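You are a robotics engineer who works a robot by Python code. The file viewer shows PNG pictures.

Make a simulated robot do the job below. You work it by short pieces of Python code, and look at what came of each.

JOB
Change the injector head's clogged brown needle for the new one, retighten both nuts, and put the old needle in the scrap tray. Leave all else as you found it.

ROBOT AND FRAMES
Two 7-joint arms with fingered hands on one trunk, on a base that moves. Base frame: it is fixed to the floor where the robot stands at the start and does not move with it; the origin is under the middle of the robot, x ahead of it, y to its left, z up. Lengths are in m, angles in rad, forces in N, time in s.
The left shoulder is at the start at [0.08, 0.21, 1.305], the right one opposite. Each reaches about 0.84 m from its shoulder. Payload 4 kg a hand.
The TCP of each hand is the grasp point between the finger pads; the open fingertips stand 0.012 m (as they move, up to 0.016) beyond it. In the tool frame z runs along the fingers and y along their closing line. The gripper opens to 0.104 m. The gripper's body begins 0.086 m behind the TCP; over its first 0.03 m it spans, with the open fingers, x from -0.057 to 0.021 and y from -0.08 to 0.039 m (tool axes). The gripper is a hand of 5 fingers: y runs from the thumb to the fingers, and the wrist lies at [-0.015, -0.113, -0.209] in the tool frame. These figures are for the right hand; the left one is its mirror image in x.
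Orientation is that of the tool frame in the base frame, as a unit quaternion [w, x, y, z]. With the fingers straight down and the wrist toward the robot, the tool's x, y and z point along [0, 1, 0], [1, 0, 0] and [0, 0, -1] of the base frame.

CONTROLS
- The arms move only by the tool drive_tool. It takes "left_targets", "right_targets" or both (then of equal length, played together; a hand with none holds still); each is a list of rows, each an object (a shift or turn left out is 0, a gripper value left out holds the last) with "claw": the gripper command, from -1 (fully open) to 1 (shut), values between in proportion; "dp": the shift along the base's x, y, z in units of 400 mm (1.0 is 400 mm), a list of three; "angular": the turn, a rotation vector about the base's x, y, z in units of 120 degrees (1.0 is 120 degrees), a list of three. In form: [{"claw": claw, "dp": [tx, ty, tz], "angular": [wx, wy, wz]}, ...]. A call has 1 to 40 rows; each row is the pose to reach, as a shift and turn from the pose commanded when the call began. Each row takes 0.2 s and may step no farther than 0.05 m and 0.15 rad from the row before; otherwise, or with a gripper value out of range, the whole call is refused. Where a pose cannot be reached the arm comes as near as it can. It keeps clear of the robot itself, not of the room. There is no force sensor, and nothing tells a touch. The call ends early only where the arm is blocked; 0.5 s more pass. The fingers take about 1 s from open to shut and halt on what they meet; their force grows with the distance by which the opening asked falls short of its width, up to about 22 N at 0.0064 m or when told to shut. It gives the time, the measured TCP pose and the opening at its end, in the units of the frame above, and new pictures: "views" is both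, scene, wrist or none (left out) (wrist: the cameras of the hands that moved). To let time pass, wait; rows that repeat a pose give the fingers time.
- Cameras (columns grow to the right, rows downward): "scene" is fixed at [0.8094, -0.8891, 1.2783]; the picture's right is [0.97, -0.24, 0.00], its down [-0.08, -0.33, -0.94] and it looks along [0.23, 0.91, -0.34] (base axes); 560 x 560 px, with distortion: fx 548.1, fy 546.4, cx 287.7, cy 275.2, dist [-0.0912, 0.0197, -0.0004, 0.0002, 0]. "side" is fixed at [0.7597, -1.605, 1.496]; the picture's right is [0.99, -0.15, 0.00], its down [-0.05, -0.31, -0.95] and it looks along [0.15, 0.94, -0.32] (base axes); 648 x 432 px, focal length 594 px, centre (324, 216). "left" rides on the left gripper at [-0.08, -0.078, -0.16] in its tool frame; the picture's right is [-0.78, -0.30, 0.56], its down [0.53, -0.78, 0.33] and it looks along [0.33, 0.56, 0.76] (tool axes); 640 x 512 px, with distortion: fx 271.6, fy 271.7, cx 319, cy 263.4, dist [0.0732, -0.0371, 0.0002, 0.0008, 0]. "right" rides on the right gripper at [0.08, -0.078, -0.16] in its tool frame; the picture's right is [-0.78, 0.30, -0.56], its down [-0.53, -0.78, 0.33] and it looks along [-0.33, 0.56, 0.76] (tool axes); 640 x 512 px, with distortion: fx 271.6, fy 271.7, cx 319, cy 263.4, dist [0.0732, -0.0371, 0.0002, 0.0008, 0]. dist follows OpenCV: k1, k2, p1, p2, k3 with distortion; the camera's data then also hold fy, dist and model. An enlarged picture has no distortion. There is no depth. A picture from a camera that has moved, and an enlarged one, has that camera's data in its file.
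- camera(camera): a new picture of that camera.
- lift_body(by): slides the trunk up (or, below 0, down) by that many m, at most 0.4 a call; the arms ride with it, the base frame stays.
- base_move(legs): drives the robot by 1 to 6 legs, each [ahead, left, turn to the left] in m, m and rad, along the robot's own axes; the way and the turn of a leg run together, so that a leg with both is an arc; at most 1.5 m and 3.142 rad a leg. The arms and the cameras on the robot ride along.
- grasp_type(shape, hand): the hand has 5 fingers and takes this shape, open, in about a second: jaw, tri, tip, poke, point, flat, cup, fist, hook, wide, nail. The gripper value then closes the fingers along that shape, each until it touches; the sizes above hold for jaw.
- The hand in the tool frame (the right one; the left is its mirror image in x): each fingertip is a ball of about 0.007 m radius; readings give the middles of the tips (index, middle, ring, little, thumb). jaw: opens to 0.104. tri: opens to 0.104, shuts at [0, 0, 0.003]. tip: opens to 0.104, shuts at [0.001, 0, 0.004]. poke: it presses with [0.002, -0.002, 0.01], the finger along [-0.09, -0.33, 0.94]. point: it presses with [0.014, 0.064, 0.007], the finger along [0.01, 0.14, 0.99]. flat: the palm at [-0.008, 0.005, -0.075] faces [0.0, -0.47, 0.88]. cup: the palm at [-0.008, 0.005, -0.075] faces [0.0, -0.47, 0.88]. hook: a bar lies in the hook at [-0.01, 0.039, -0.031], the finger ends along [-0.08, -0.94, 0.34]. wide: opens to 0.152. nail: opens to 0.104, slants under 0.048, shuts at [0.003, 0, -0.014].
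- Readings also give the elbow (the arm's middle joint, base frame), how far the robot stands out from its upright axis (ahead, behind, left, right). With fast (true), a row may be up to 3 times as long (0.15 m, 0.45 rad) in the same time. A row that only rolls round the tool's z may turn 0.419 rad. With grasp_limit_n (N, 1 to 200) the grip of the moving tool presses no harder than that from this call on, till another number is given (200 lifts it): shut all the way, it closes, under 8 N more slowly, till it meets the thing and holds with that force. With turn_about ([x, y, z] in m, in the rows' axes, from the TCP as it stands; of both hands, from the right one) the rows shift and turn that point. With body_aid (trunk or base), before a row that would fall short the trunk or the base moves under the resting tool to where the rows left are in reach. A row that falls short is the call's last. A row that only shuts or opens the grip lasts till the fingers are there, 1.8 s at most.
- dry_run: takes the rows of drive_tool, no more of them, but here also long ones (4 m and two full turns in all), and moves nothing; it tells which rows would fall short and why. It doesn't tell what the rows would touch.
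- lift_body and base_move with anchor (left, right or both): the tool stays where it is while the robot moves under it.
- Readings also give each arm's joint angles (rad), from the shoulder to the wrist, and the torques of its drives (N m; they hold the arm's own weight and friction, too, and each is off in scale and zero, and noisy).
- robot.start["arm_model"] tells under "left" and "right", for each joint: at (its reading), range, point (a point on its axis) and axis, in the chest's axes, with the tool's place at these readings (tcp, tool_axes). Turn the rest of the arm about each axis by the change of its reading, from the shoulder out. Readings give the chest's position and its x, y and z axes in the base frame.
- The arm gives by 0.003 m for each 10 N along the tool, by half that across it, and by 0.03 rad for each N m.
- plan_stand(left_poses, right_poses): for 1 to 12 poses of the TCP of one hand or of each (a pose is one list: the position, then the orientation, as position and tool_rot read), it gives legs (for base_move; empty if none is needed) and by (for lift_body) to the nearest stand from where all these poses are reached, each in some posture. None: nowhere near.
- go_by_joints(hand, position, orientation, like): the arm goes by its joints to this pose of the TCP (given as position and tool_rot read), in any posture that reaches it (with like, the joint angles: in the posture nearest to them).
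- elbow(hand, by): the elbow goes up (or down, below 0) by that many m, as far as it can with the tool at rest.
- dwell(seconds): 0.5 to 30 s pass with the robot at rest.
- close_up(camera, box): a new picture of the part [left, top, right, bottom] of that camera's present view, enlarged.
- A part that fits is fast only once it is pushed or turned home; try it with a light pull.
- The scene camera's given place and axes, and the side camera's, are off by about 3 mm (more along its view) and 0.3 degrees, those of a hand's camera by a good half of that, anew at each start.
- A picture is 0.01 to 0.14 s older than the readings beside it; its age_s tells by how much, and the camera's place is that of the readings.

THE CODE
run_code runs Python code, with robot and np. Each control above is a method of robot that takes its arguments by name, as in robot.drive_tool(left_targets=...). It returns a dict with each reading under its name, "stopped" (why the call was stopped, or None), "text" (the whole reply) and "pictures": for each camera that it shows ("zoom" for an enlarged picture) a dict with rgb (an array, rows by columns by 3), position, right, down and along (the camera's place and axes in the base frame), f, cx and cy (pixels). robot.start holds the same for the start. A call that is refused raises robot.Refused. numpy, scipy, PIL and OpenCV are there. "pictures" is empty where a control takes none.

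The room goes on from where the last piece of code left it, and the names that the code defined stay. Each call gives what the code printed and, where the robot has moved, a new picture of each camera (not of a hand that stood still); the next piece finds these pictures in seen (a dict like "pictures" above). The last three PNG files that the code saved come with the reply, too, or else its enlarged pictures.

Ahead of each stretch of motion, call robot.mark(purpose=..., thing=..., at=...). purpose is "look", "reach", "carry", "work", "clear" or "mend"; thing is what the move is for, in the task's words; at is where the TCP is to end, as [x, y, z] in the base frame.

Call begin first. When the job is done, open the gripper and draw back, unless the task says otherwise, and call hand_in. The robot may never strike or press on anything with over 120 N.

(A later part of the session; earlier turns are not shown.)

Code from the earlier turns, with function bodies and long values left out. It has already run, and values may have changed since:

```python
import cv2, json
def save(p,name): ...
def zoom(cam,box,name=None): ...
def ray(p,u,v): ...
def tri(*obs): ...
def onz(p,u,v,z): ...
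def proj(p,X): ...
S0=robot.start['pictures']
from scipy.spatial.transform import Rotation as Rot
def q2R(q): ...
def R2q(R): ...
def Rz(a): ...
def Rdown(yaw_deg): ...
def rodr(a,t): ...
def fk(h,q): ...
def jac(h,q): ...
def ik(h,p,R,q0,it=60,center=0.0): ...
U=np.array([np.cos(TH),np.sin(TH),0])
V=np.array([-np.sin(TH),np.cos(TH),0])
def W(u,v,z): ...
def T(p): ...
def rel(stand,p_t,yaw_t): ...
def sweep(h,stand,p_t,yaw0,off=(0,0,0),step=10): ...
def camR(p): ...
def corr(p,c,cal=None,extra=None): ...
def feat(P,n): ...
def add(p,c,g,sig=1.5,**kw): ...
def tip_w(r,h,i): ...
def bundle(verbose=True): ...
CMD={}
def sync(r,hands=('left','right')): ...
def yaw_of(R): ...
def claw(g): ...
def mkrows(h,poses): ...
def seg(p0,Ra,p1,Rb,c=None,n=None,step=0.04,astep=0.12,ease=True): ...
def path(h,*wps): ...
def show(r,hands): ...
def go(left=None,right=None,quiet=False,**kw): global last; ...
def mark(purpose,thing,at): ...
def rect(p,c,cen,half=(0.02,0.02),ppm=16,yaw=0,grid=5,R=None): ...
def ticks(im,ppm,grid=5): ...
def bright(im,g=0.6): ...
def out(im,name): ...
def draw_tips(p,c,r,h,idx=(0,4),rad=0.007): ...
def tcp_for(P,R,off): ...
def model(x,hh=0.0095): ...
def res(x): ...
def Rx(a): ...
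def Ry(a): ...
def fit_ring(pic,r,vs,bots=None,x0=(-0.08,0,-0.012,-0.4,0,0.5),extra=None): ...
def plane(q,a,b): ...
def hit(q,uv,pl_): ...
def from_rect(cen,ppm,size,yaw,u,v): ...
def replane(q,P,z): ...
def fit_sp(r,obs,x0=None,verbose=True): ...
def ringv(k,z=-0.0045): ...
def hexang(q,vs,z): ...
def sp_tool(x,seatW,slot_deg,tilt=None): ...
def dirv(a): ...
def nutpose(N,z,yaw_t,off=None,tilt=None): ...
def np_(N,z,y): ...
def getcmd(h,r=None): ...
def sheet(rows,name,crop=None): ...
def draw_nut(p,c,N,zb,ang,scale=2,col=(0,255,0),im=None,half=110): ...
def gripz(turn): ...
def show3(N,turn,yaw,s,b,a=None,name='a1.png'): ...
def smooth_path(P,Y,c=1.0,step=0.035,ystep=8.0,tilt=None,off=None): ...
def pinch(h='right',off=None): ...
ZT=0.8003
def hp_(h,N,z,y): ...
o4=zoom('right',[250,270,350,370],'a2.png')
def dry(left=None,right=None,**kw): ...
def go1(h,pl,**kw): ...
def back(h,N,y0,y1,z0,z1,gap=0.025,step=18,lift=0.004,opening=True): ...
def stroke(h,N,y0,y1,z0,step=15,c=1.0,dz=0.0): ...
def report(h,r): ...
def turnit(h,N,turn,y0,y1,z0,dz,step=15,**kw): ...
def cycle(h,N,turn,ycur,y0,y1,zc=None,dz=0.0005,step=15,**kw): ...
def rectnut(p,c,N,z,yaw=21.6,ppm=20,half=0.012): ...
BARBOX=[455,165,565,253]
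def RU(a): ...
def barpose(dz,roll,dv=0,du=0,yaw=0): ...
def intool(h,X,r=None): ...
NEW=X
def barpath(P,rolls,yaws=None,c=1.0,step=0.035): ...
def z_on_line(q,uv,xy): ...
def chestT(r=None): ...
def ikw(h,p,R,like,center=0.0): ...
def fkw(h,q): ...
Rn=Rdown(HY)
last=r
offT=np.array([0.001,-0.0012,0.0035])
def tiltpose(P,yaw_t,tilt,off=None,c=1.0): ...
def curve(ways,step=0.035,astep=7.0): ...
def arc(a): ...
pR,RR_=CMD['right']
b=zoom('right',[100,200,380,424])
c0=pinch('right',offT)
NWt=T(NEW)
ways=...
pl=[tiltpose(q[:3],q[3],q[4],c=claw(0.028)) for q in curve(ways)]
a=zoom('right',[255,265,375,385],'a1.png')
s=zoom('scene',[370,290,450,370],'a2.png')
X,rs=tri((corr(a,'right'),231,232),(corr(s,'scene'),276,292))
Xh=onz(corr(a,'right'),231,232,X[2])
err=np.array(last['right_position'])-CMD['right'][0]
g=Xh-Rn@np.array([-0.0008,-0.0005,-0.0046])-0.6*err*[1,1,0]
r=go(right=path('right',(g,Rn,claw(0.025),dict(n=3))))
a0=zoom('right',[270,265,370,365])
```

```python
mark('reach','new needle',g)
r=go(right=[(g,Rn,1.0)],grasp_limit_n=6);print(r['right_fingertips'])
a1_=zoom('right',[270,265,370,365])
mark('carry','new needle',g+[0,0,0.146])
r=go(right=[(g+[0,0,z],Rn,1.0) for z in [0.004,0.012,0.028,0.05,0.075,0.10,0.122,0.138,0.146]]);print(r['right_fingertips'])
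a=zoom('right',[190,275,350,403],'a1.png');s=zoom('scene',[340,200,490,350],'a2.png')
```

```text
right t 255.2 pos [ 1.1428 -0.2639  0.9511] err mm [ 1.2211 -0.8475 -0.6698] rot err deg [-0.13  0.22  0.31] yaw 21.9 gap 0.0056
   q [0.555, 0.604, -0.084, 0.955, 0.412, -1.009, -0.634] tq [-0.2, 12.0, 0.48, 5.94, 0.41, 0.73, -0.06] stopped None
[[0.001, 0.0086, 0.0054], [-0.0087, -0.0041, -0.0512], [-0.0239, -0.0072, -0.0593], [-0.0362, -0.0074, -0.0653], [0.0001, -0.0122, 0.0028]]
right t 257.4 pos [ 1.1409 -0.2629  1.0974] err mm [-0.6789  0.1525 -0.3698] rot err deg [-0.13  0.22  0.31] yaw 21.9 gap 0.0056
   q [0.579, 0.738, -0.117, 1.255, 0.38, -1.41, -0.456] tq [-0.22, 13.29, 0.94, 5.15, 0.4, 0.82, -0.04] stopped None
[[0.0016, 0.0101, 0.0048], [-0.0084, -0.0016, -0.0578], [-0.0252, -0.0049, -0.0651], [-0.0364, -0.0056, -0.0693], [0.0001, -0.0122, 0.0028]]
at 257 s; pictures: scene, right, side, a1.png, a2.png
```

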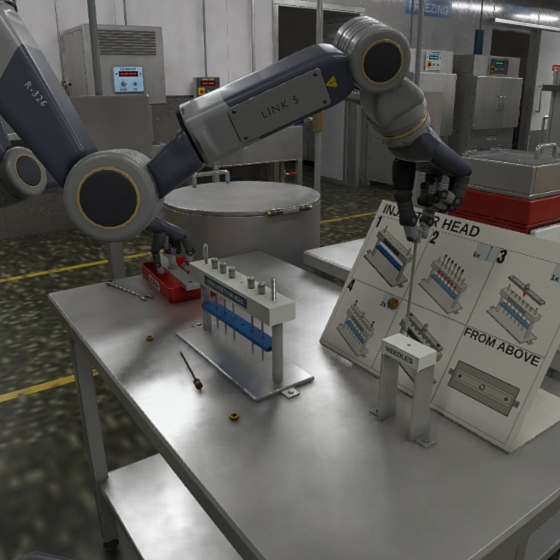

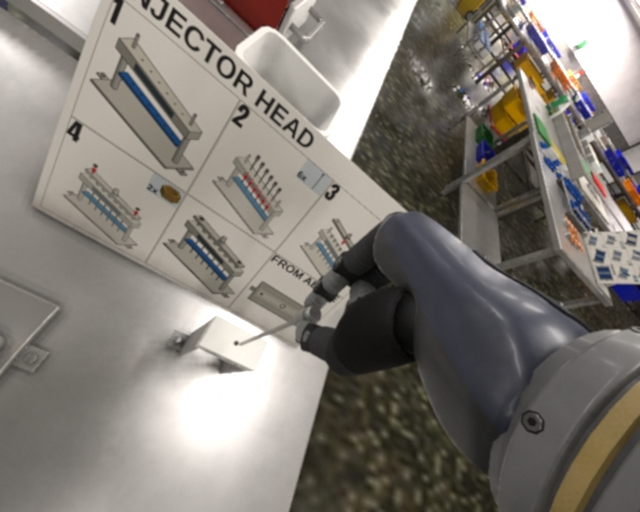

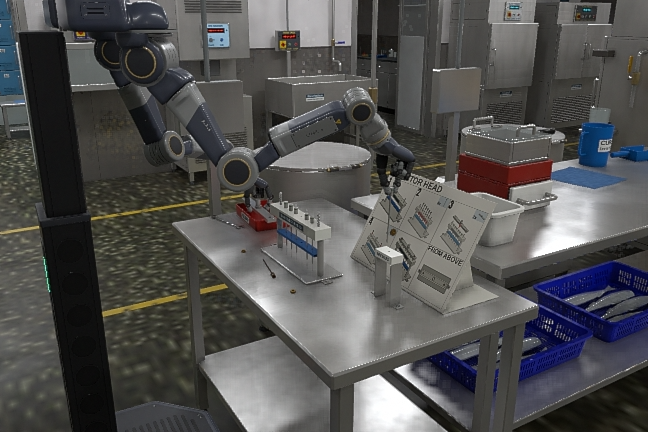

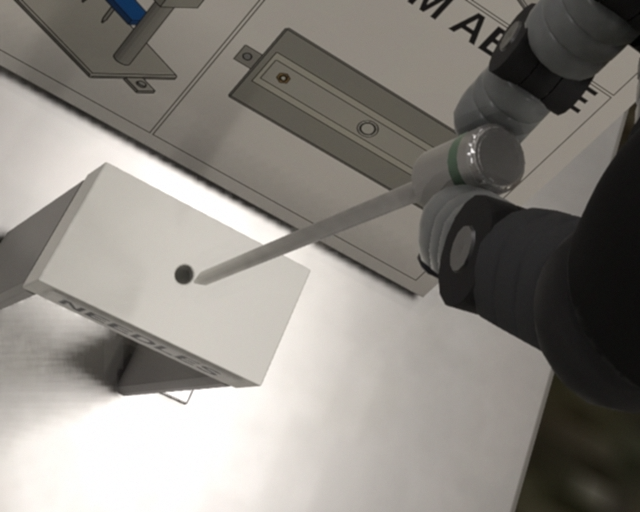

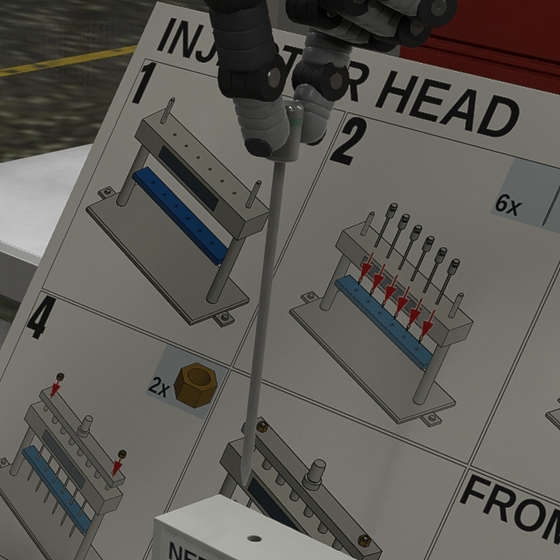

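```python
tipW,rs=tri((corr(a,'right'),196,282),(corr(s,'scene'),244,488));topW,rs2=tri((corr(a,'right'),497,158),(corr(s,'scene'),290,99))
tipT=intool('right',tipW);topT=intool('right',topW);print(tipT,rs,topT,rs2,np.linalg.norm(tipT-topT))
def needle_pose(tipT,topT,tipW,Rref=None):
    Rref=Rn if Rref is None else Rref
    d=tipT-topT;d=d/np.linalg.norm(d)
    Rc,_=Rot.align_vectors([[0,0,1.]],[d]);R=Rref@Rc.as_matrix()
    return np.array(tipW)-R@tipT,R
HOLE=np.array([0.9504,-0.0011,0.9503])
ph,Rh=needle_pose(tipT,topT,HOLE+[0,0,0.010])
p0,Ra=CMD['right']
Q=curve([(p0,0),(p0+[0,0,0.035]-0.02*U+0.03*V,0.1),(ph+[0,0,0.042]+0.035*U-0.10*V,0.7),(ph+[0,0,0.03],1),(ph+[0,0,0.01],1),(ph,1)])
rv=Rot.from_matrix(Rh@Ra.T).as_rotvec()
pl=[(q[:3],Rot.from_rotvec(rv*q[3]).as_matrix()@Ra,1.0) for q in Q]
print([T(p+R@tipT) for p,R,c in pl]);print(dry(right=pl))
mark('carry','new needle',ph)
r=go(right=pl);print(r['right_fingertips'])
NB=[215,315,275,363];SB=[218,245,264,291]
a=zoom('right',NB,'a1.png');s=zoom('scene',SB,'a2.png');s2=zoom('scene',[185,165,305,300],'a3.png');a2_=zoom('right',[270,265,370,365])
```

```text
[ 0.0008 -0.0057  0.1398] [0.4, 0.4] [ 0.001  -0.0002 -0.0076] [0.8, 0.8] 0.1474645716800192
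[array([ 0.9459, -0.6428,  0.9867]), array([ 0.9357, -0.6186,  0.9949]), array([ 0.9301, -0.588 ,  0.9979]), array([ 0.9272, -0.5529,  1.    ]), array([ 0.9253, -0.5157,  1.0014]), array([ 0.9222, -0.4788,  1.0021]), array([ 0.9161, -0.4444,  1.0023]), array([ 0.9036, -0.4036,  1.0006]), array([ 0.8899, -0.3654,  0.9964]), array([ 0.8839, -0.3493,  0.99  ]), array([ 0.8839, -0.3493,  0.97  ]), array([ 0.8839, -0.3493,  0.9603])]
every row is in reach
right t 260.9 pos [ 0.9517 -0.0029  1.1028] err mm [ 0.4784 -1.0949  2.5939] rot err deg [ 0.07  0.25 -0.16] yaw 21.4 gap 0.0043
   q [0.047, 0.353, -0.398, 1.873, -0.075, -1.55, 0.319] tq [-0.11, 8.76, 0.94, 4.5, -0.18, 0.98, -0.02] stopped None
[[0.0016, 0.0101, 0.0048], [-0.0084, -0.0016, -0.0578], [-0.0245, -0.0042, -0.0662], [-0.0364, -0.0056, -0.0693], [0.0016, -0.0117, 0.0034]]
at 261 s; pictures: scene, right, side, a1.png, a2.png, a3.png
```

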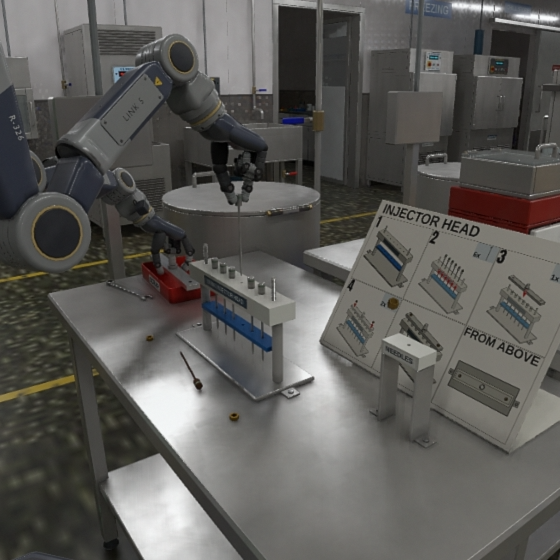

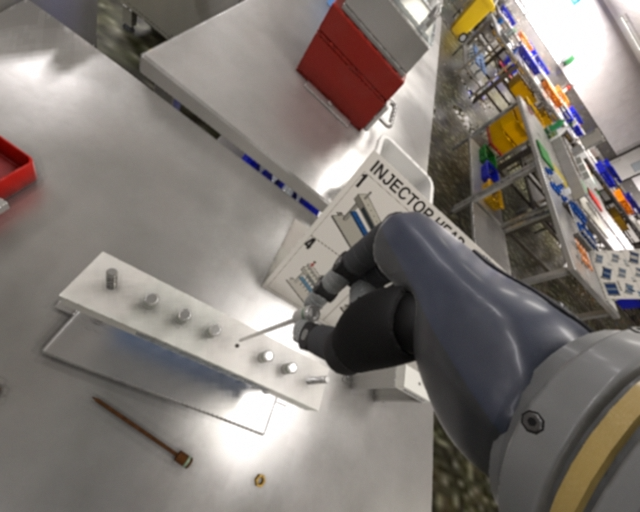

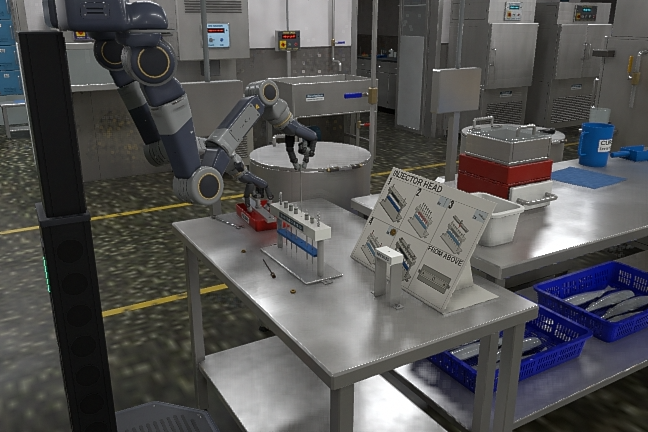

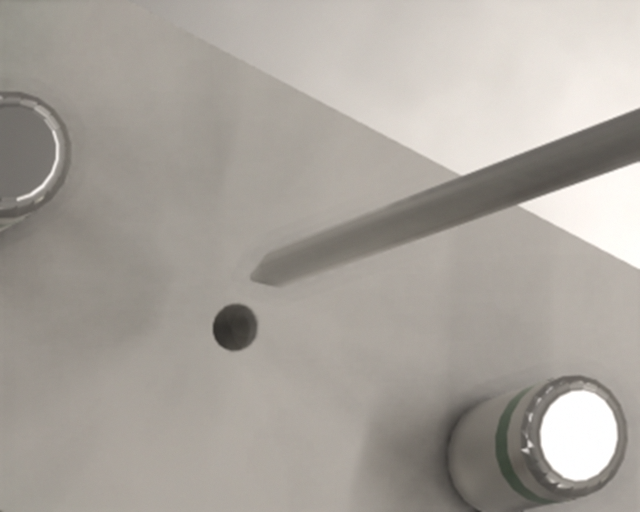

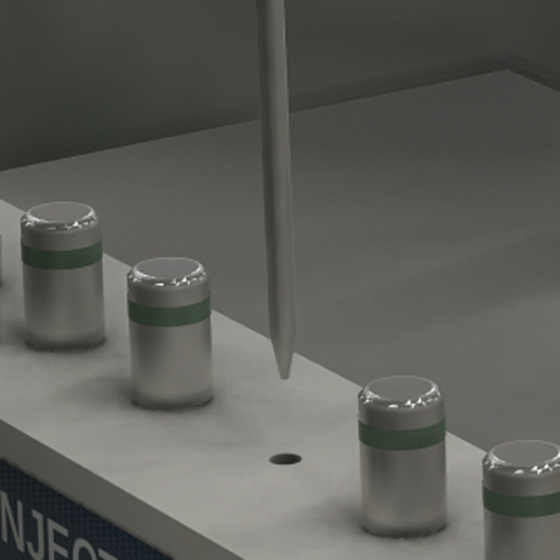

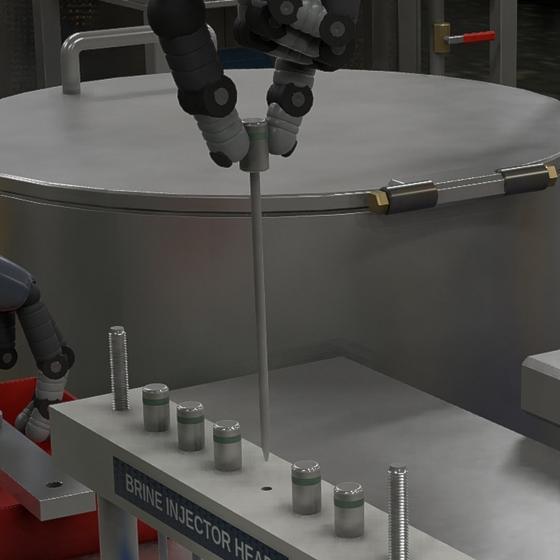

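```python
tipW,rs=tri((corr(a,'right'),252,277),(corr(s,'scene'),284,379));hW,rs2=tri((corr(a,'right'),235,327),(corr(s,'scene'),285,459))
print('tip-hole',T(tipW-hW)*1e3,rs,rs2,'tip in tool',intool('right',tipW))
out(a2_['rgb'],'a3.png')
Rt=q2R(last['right_tool_rot']);topW=np.array(last['right_position'])+Rt@topT
print('top pred',proj(corr(a2_,'right'),topW),proj(corr(s2,'scene'),topW),'lean',T(topW-tipW)*1e3)
```

```text
tip-hole [ 2.1958  3.3444 10.7442] [0.2, 0.2] [0.2, 0.2] tip in tool [ 0.0059 -0.0027  0.1417]
top pred [322.5778 251.6882] [258.3026 111.9456] lean [ -2.5389  -5.472  149.259 ]
at 261 s; pictures: a3.png
```

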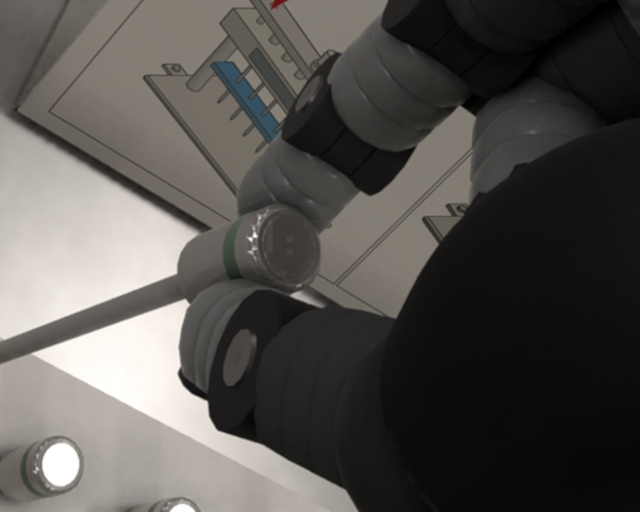

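```python
topW,rs=tri((corr(a2_,'right'),288,247),(corr(s2,'scene'),254,122));print(rs,intool('right',topW),'lean',T(topW-tipW)*1e3)
def steer(tipW,topW,goal,level=True):
    """shift/turn the commanded pose so that the seen tip goes to goal and the needle stands upright"""
    p0,Ra=CMD['right'];d=(topW-tipW)/np.linalg.norm(topW-tipW)
    Rc=Rot.align_vectors([[0,0,1.]],[d])[0].as_matrix() if level else np.eye(3)
    return goal+Rc@(p0-tipW),Rc@Ra
p1_,R1_=steer(tipW,topW,hW+[0,0,0.0035])
mark('carry','new needle',p1_)
r=go(right=seg(*CMD['right'],p1_,R1_,1.0,n=2));print(r['right_fingertips'])
a=zoom('right',NB,'a1.png');s=zoom('scene',SB,'a2.png');s2=zoom('scene',[185,165,305,300]);a2_=zoom('right',[270,265,370,365])
out(np.hstack([s2['rgb'][:512],a2_['rgb']]),'a3.png')
```

```text
[0.3, 0.3] [ 0.004  -0.0004 -0.0032] lean [ -2.5763  -2.4441 144.9428]
right t 261.6 pos [ 0.9509 -0.0029  1.0951] err mm [-0.9453 -0.2675  2.0545] rot err deg [-0.09  0.2  -0.28] yaw 21.4 gap 0.005
   q [0.044, 0.353, -0.405, 1.852, -0.091, -1.55, 0.316] tq [-0.26, 8.95, 0.67, 4.64, -0.32, 0.85, -0.04] stopped None
[[0.0016, 0.0101, 0.0048], [-0.0084, -0.0016, -0.0578], [-0.0245, -0.0042, -0.0662], [-0.0364, -0.0056, -0.0693], [0.0007, -0.0119, 0.003]]
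at 262 s; pictures: scene, right, side, a1.png, a2.png, a3.png
```

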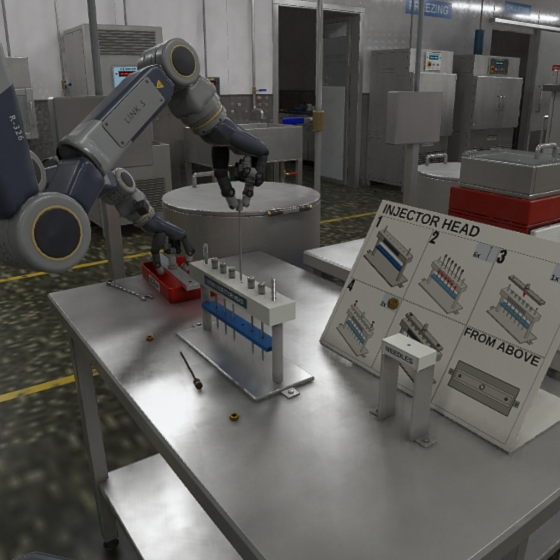

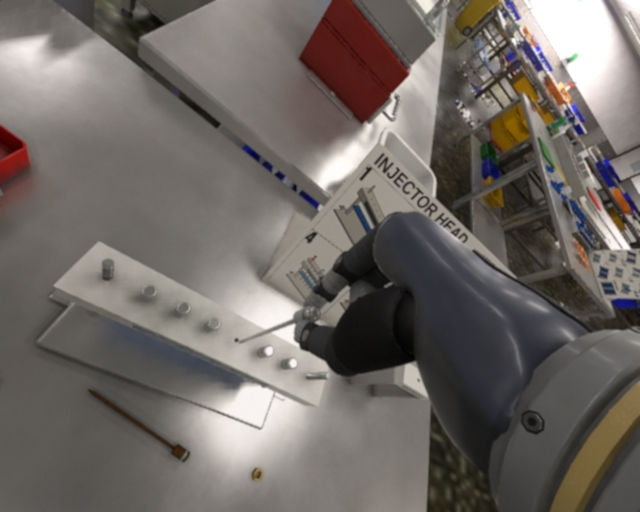

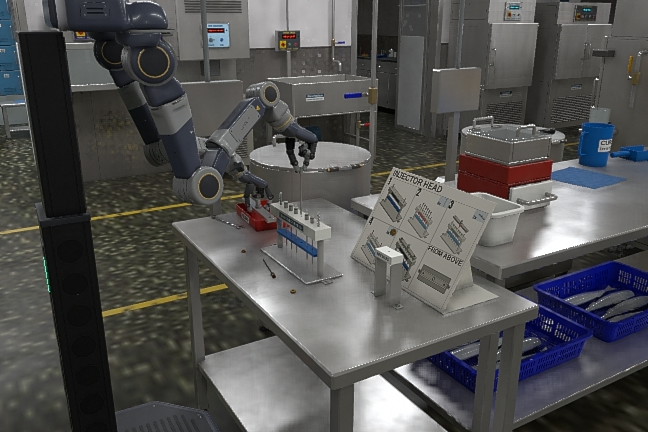

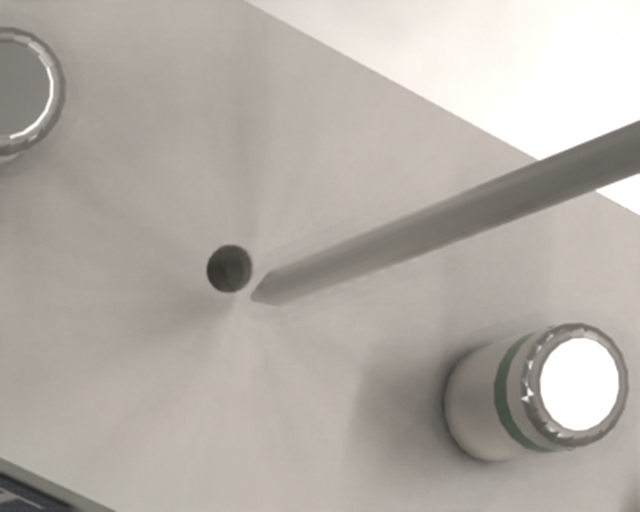

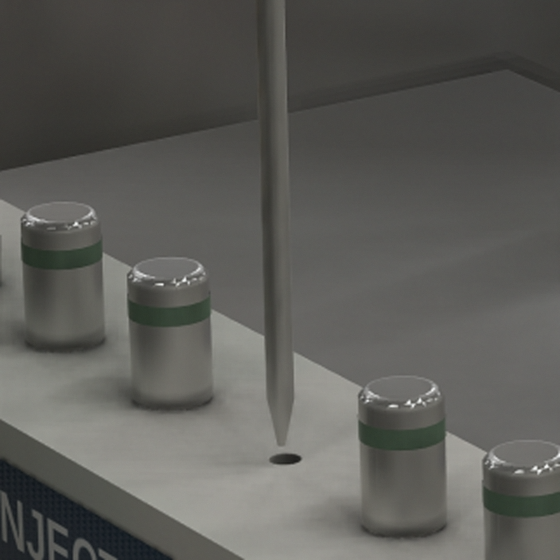

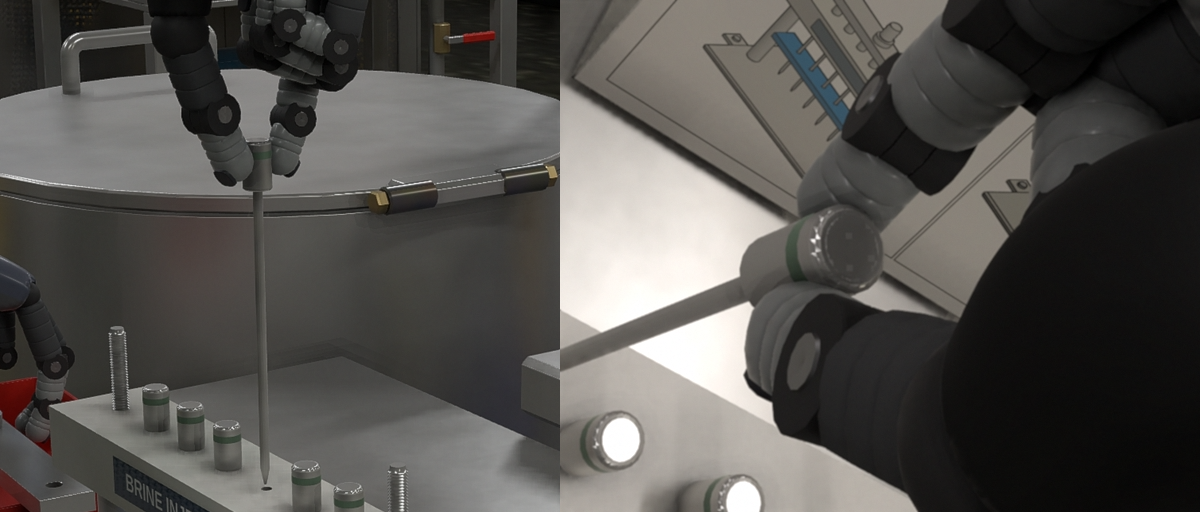

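```python
tipW,rs=tri((corr(a,'right'),253,296),(corr(s,'scene'),282,445));hW,rs2=tri((corr(a,'right'),229,268),(corr(s,'scene'),285,459))
topW,rs3=tri((corr(a2_,'right'),290,247),(corr(s2,'scene'),258,142))
print('tip-hole',T(tipW-hW)*1e3,rs,rs2,'tip in tool',intool('right',tipW),'lean',T(topW-tipW)*1e3)
d=hW+[0,0,0.0025]-tipW;d[:2]*=0.85
p1_=CMD['right'][0]+d
mark('carry','new needle',p1_)
r=go(right=seg(*CMD['right'],p1_,CMD['right'][1],1.0,n=2));print(r['right_fingertips'])
a=zoom('right',NB,'a1.png');s=zoom('scene',SB,'a2.png')
```

```text
tip-hole [-2.1198 -2.6516  3.3193] [0.6, 0.6] [0.7, 0.7] tip in tool [-0.0001 -0.0046  0.1403] lean [  1.9642   1.5587 144.2055]
right t 262.3 pos [ 0.9523 -0.0004  1.0926] err mm [-0.3957 -0.5249  0.3737] rot err deg [-0.19  0.27 -0.03] yaw 21.6 gap 0.005
   q [0.038, 0.358, -0.407, 1.838, -0.091, -1.545, 0.323] tq [-0.35, 8.61, 1.01, 4.33, -0.18, 1.0, 0.0] stopped None
[[0.0016, 0.0101, 0.0048], [-0.0084, -0.0016, -0.0578], [-0.0245, -0.0042, -0.0662], [-0.0364, -0.0056, -0.0693], [0.0007, -0.0119, 0.003]]
at 262 s; pictures: scene, right, side, a1.png, a2.png
```

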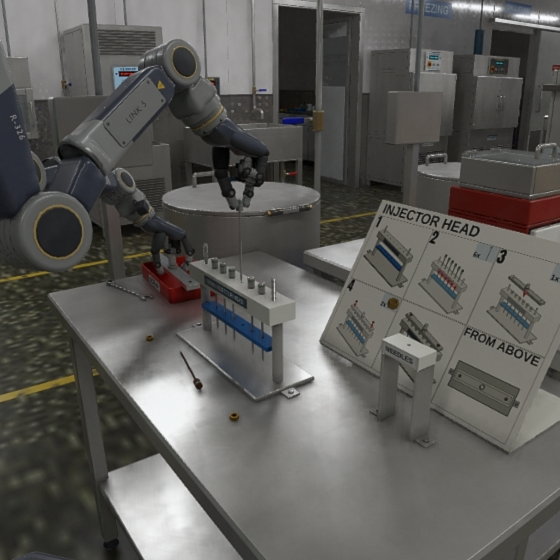

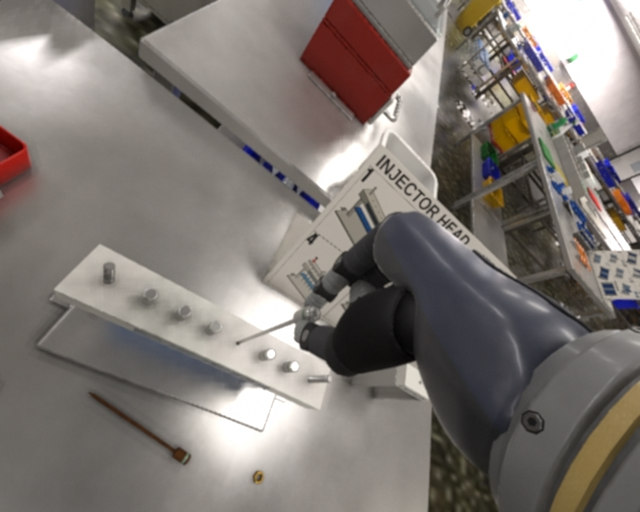

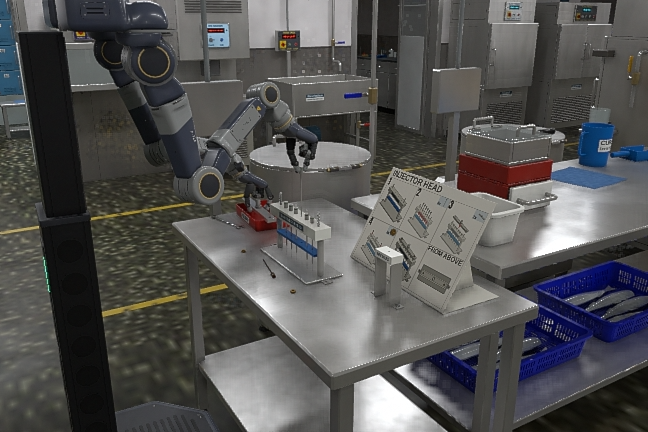

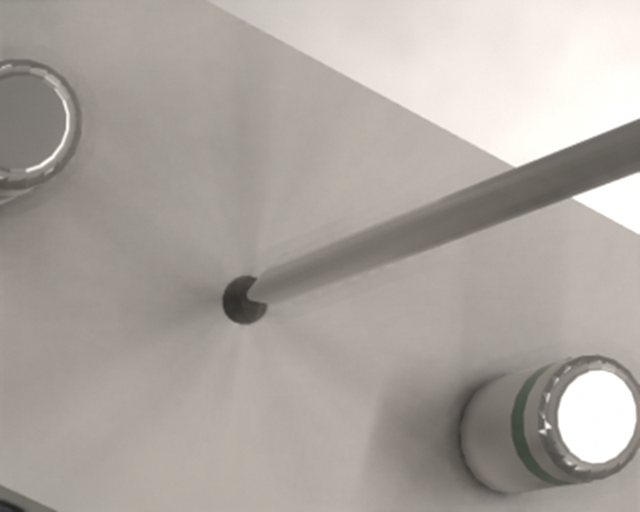

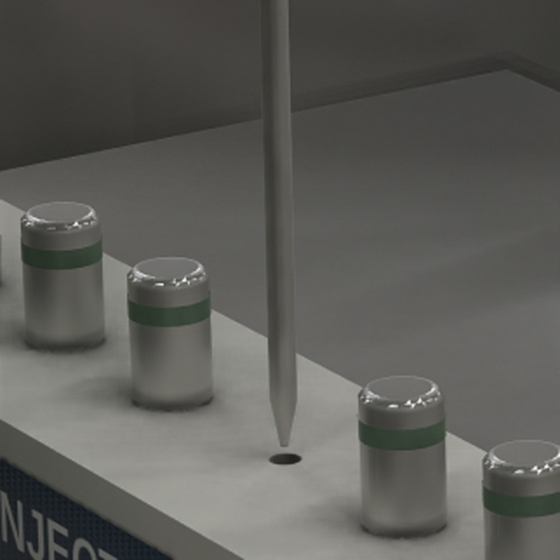

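```python
p0,Ra=CMD['right'];sh=-(0.0015*U+0.0012*V)
mark('work','new needle',p0+sh-[0,0,0.025])
r=go(right=[(p0+sh*f-[0,0,z],Ra,1.0) for f,z in((0,0.002),(0,0.005),(0.2,0.009),(0.6,0.016),(1,0.025))]);print(r['right_fingertips'])
s2=zoom('scene',[185,185,305,345],'a3.png');a=zoom('right',[190,275,350,403],'a1.png')
```

```text
right t 263.7 pos [ 0.9529 -0.002   1.0678] err mm [ 1.1602 -0.4586  0.5737] rot err deg [-0.19  0.27 -0.03] yaw 21.6 gap 0.005
   q [0.049, 0.297, -0.407, 1.808, -0.108, -1.457, 0.318] tq [0.17, 7.52, 0.66, 5.34, -0.35, 0.97, 0.0] stopped None
[[0.0016, 0.0101, 0.0048], [-0.0084, -0.0016, -0.0578], [-0.0245, -0.0042, -0.0662], [-0.0364, -0.0056, -0.0693], [0.0007, -0.0119, 0.003]]
at 264 s; pictures: scene, right, side, a3.png, a1.png
```

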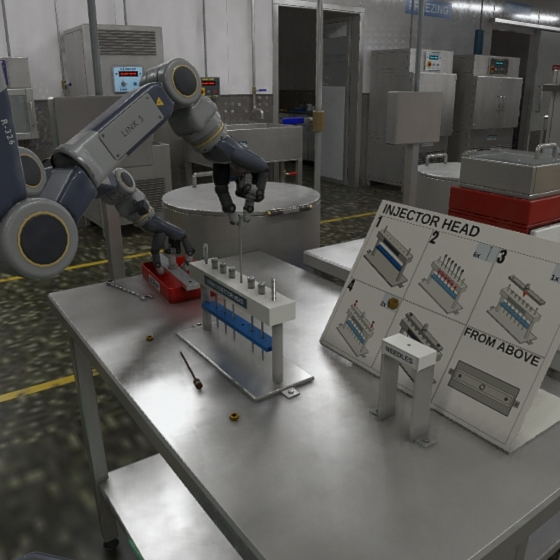

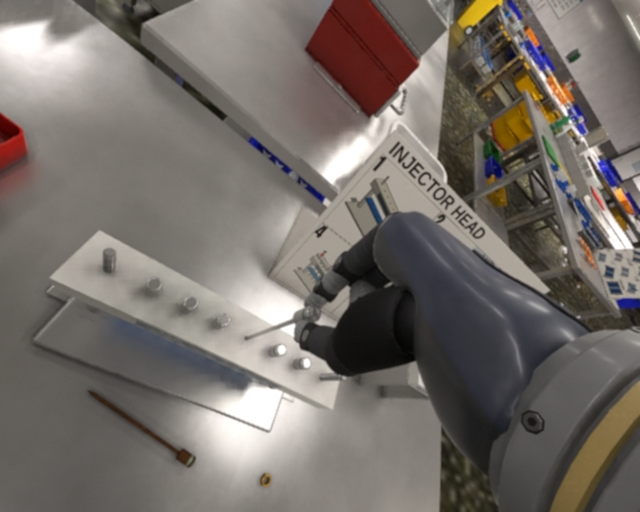

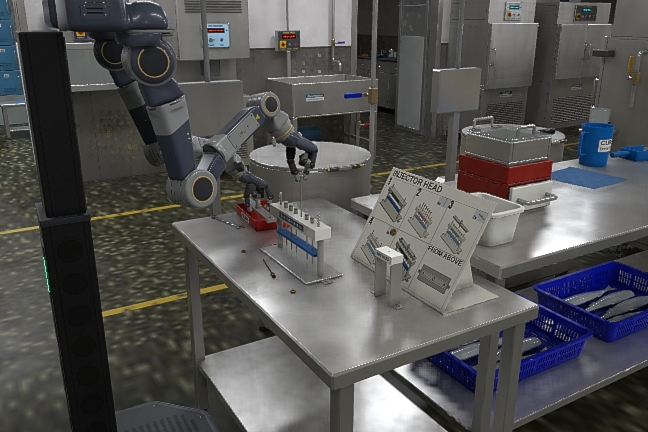

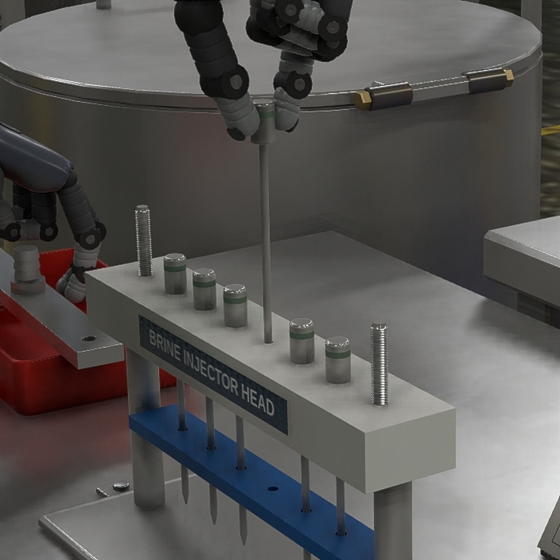

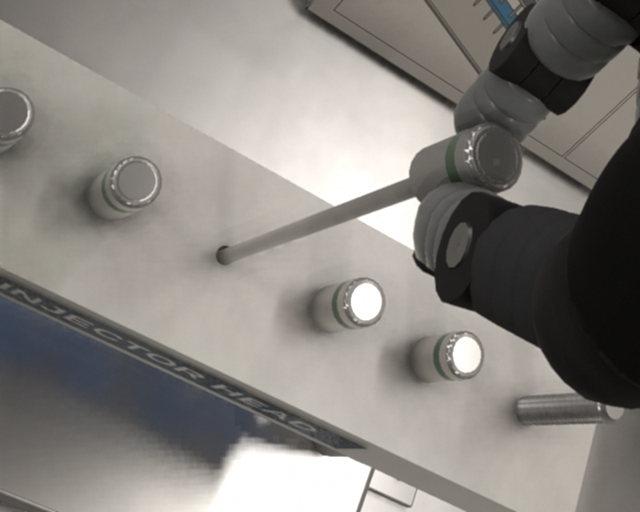

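```python
topW,rs3=tri((corr(a,'right'),493,157),(corr(s2,'scene'),263,107));hW,rs2=tri((corr(a,'right'),224,255),(corr(s2,'scene'),269,342));print('lean',T(topW-hW)*1e3,rs3,rs2)
p0,Ra=CMD['right'];sh=(hW-topW)*[0.8,0.8,0]
mark('work','new needle',p0+sh-[0,0,0.053])
r=go(right=[(p0+sh*f-[0,0,z],Ra,1.0) for f,z in((0.5,0.008),(1,0.022),(1,0.038),(1,0.048),(1,0.053))]);print(r['right_fingertips'])
s2=zoom('scene',[215,285,275,345],'a3.png');a=zoom('right',[190,275,350,403],'a1.png')
```

```text
lean [  0.5468  -0.1452 119.8857] [0.7, 0.7] [0.3, 0.3]
right t 265.2 pos [ 0.9511 -0.0013  1.0148] err mm [-0.1903  0.2936  0.5737] rot err deg [-0.19  0.27 -0.03] yaw 21.6 gap 0.0051
   q [0.058, 0.202, -0.408, 1.714, -0.145, -1.274, 0.328] tq [-0.23, 7.4, 0.44, 5.78, -0.27, 0.86, -0.01] stopped None
[[0.0014, 0.0093, 0.0047], [-0.0084, -0.0016, -0.0578], [-0.0245, -0.0042, -0.0662], [-0.0364, -0.0056, -0.0693], [0.0007, -0.0119, 0.003]]
at 265 s; pictures: scene, right, side, a3.png, a1.png
```

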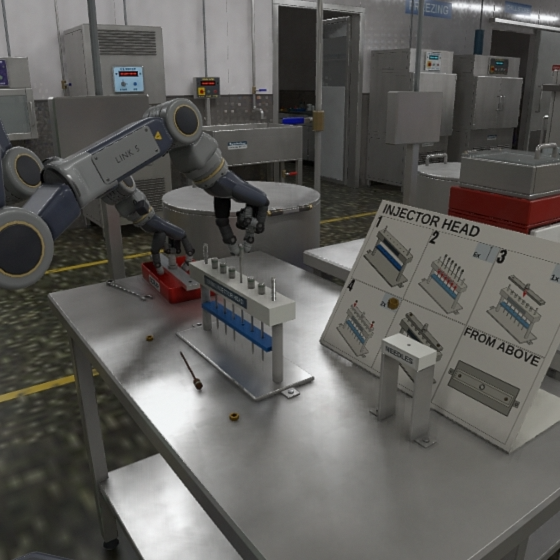

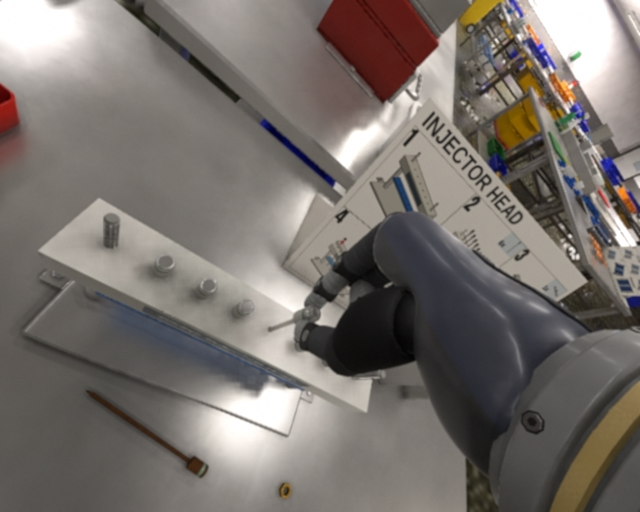

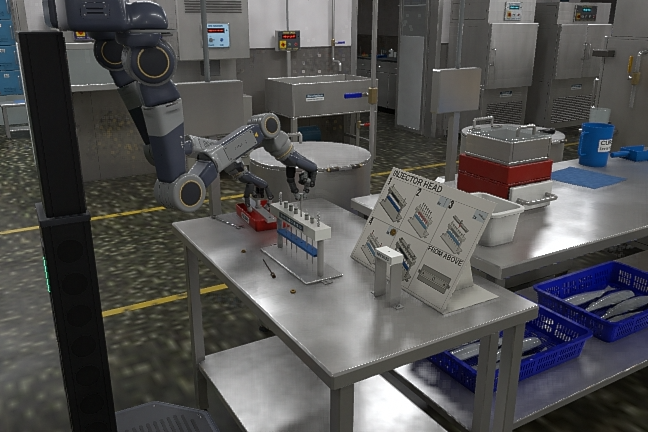

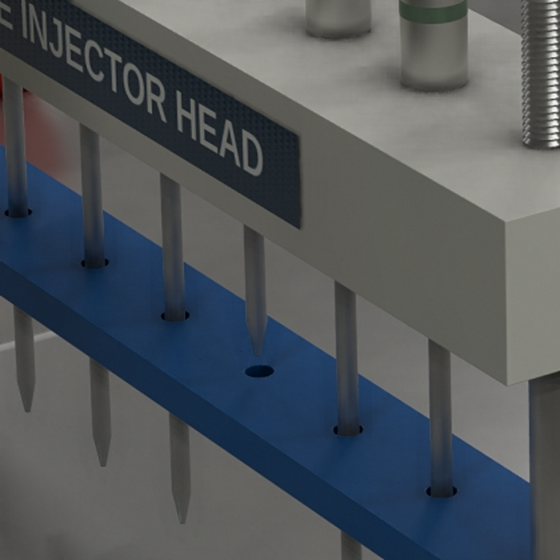

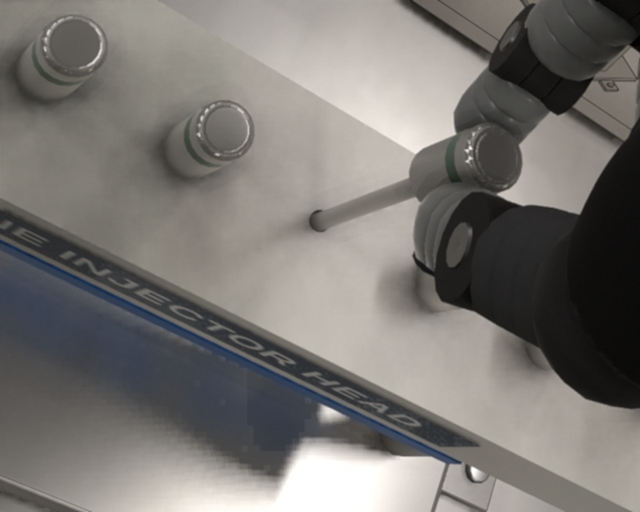

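```python
p0,Ra=CMD['right']
mark('work','new needle',p0-[0,0,0.0495])
r=go(right=[(p0-[0,0,z],Ra,1.0) for z in(0.003,0.007,0.014,0.026,0.038,0.045,0.0495)]);print(r['right_fingertips'])
s2=zoom('scene',[200,245,300,355],'a3.png');a=zoom('right',[270,265,370,365],'a1.png')
```

```text
right t 267.0 pos [ 0.9514 -0.0003  0.9651] err mm [0.1097 1.2936 0.3737] rot err deg [-0.19  0.27 -0.03] yaw 21.6 gap 0.0068
   q [0.061, 0.147, -0.405, 1.6, -0.171, -1.108, 0.346] tq [-0.46, 5.73, 0.38, 5.27, -0.3, 0.78, -0.01] stopped None
[[0.0005, 0.0091, 0.0037], [-0.0084, -0.0016, -0.0578], [-0.0245, -0.0042, -0.0662], [-0.0364, -0.0056, -0.0693], [-0.0003, -0.0119, 0.0028]]
at 267 s; pictures: scene, right, side, a3.png, a1.png
```

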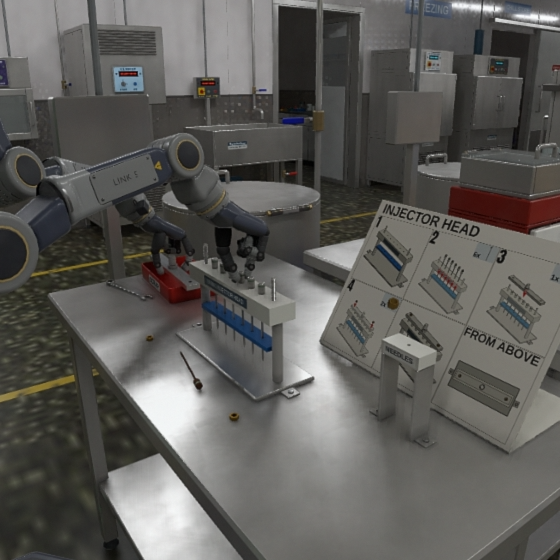

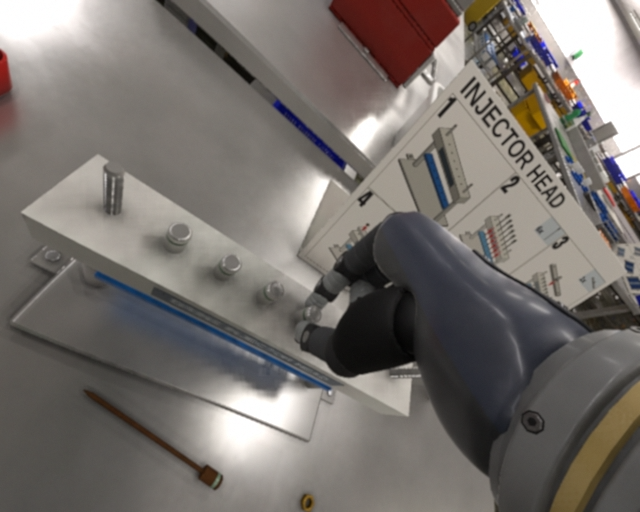

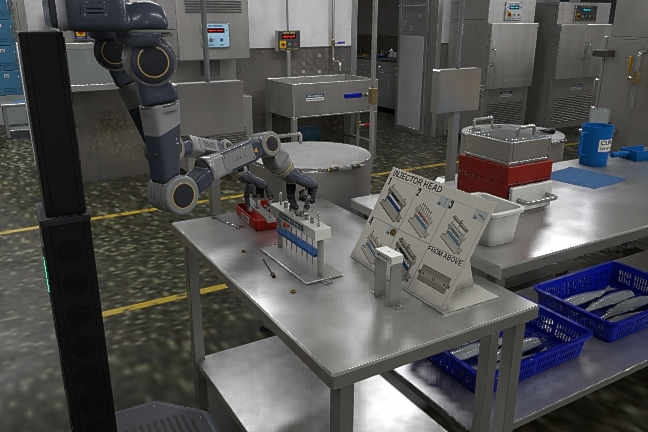

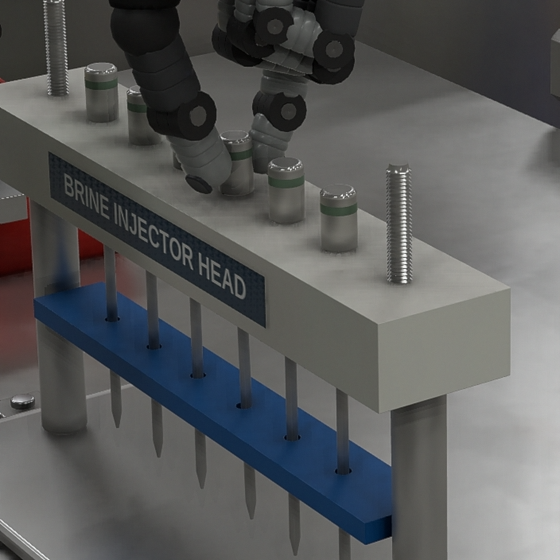

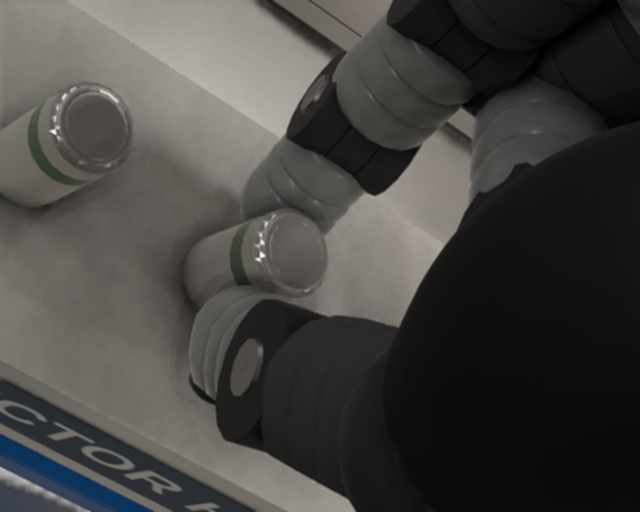

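```python
p0,Ra=CMD['right'];c0=pinch('right',offT)
nutRw,rs=tri((corr(o4,'right'),240,281),(corr(S0['scene'],'scene'),234,414.5));print(T(nutRw),rs,T(onz(corr(o4,'right'),240,281,ZT+0.0065)))
print(hexang(corr(o4,'right'),[(231,233),(272,252),(280,297),(247,331),(207,310),(199,265)],ZT+0.0063))
nutRw=onz(corr(o4,'right'),240,281,ZT+0.0065);nt=T(nutRw)
ways=[(c0,0,0),(c0+[0,0,0.025],0,0),(W(0.83,-0.39,1.005),0,0),(W(0.775,-0.47,0.95),-1,0),(W(nt[0],nt[1],0.85),-3,0)]
pl=[(p0,Ra,claw(0.028))]+[tiltpose(q[:3],q[3],q[4],c=claw(0.028)) for q in curve(ways)]
print(dry(right=pl))
mark('clear','new needle',pl[-1][0])
r=go(right=pl)
s2=zoom('scene',[180,235,310,365],'a1.png')
y5=zoom('left',[280,230,400,380],'a2.png');y6=zoom('left',BARBOX,'a3.png')
```

```text
[ 0.7747 -0.502   0.808 ] [0.6, 0.6] [ 0.7758 -0.5027  0.8068]
(array([ 0.9062, -0.1834,  0.8066]), np.float64(-2.8852694247189254), np.float64(0.007386185823156657))
every row is in reach
right t 271.3 pos [ 0.9082 -0.1849  0.8523] err mm [ 0.651  -0.9858 -1.2   ] rot err deg [-0.07 -0.09  0.2 ] yaw 18.8 gap 0.027
   q [0.363, -0.22, -0.04, 1.543, 0.274, -0.716, -0.464] tq [-0.48, 3.28, -0.06, 5.49, 0.18, 0.86, -0.02] stopped None
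at 271 s; pictures: scene, right, side, a1.png, a2.png, a3.png
```

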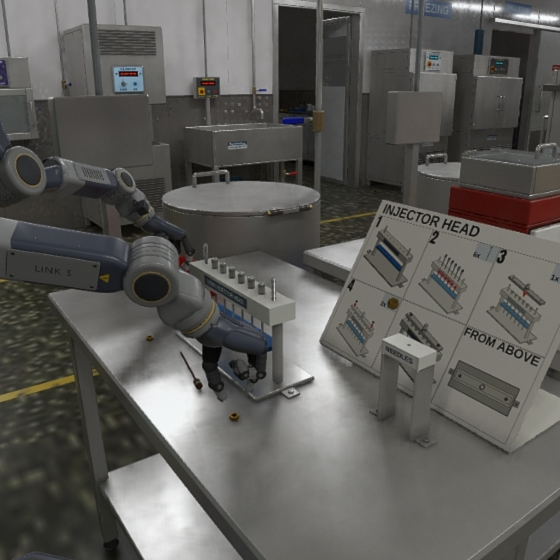

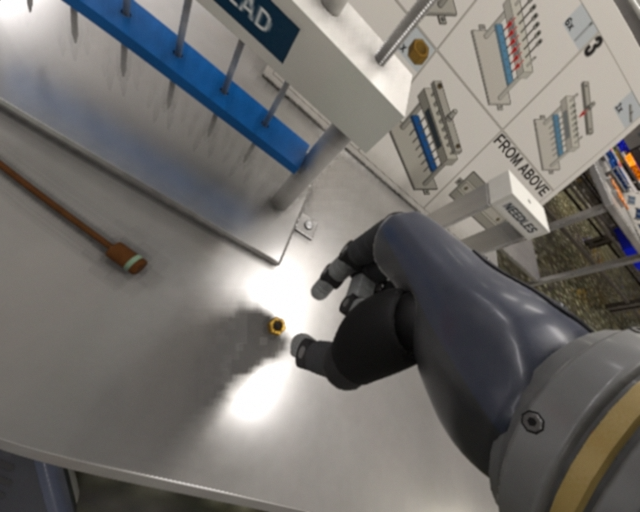

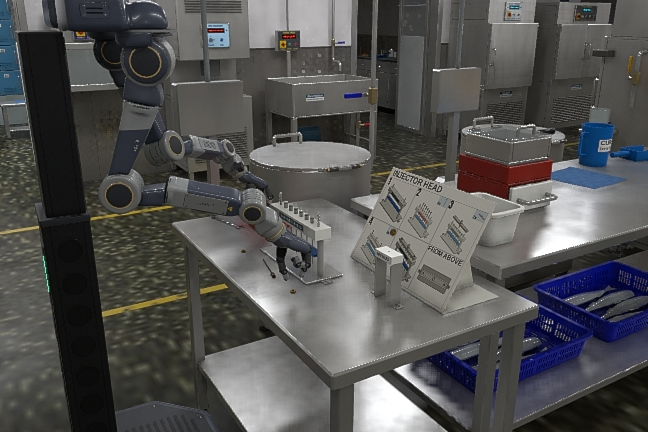

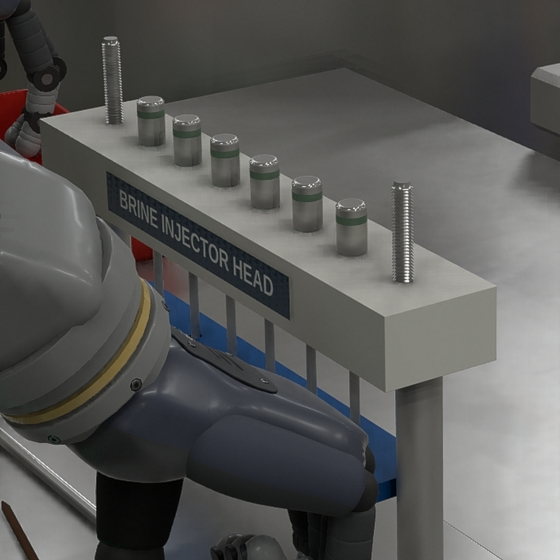

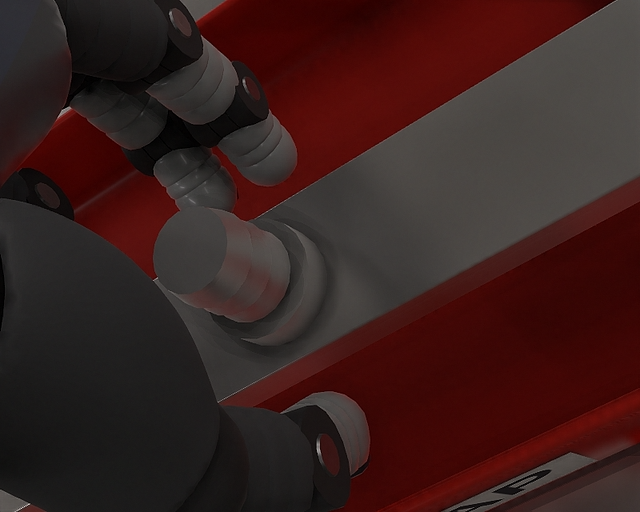

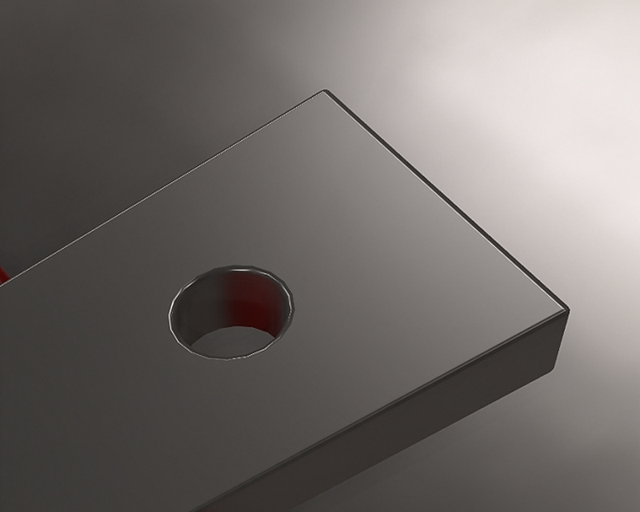

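```python
pl_=robot.camera(camera='left')['pictures']['left'];ps_=robot.camera(camera='scene')['pictures']['scene'];pd_=robot.camera(camera='side')['pictures']['side']
out(cv2.resize(pl_['rgb'],None,fx=1.6,fy=1.6,interpolation=cv2.INTER_CUBIC),'a1.png')
out(cv2.resize(ps_['rgb'],None,fx=1.8,fy=1.8,interpolation=cv2.INTER_CUBIC),'a2.png')
out(cv2.resize(pd_['rgb'],None,fx=1.6,fy=1.6,interpolation=cv2.INTER_CUBIC),'a3.png')
print(getcmd('left'))
```

```text
(array([0.846 , 0.411 , 0.8495]), array([[-0.2936,  0.9559,  0.0099],
       [ 0.9547,  0.2937, -0.0471],
       [-0.048 , -0.0043, -0.9988]]), array([ 0.4014, -0.5571, -0.7571]), np.float64(0.001001896638635258))
at 271 s; pictures: scene, side, a1.png, a2.png, a3.png
```

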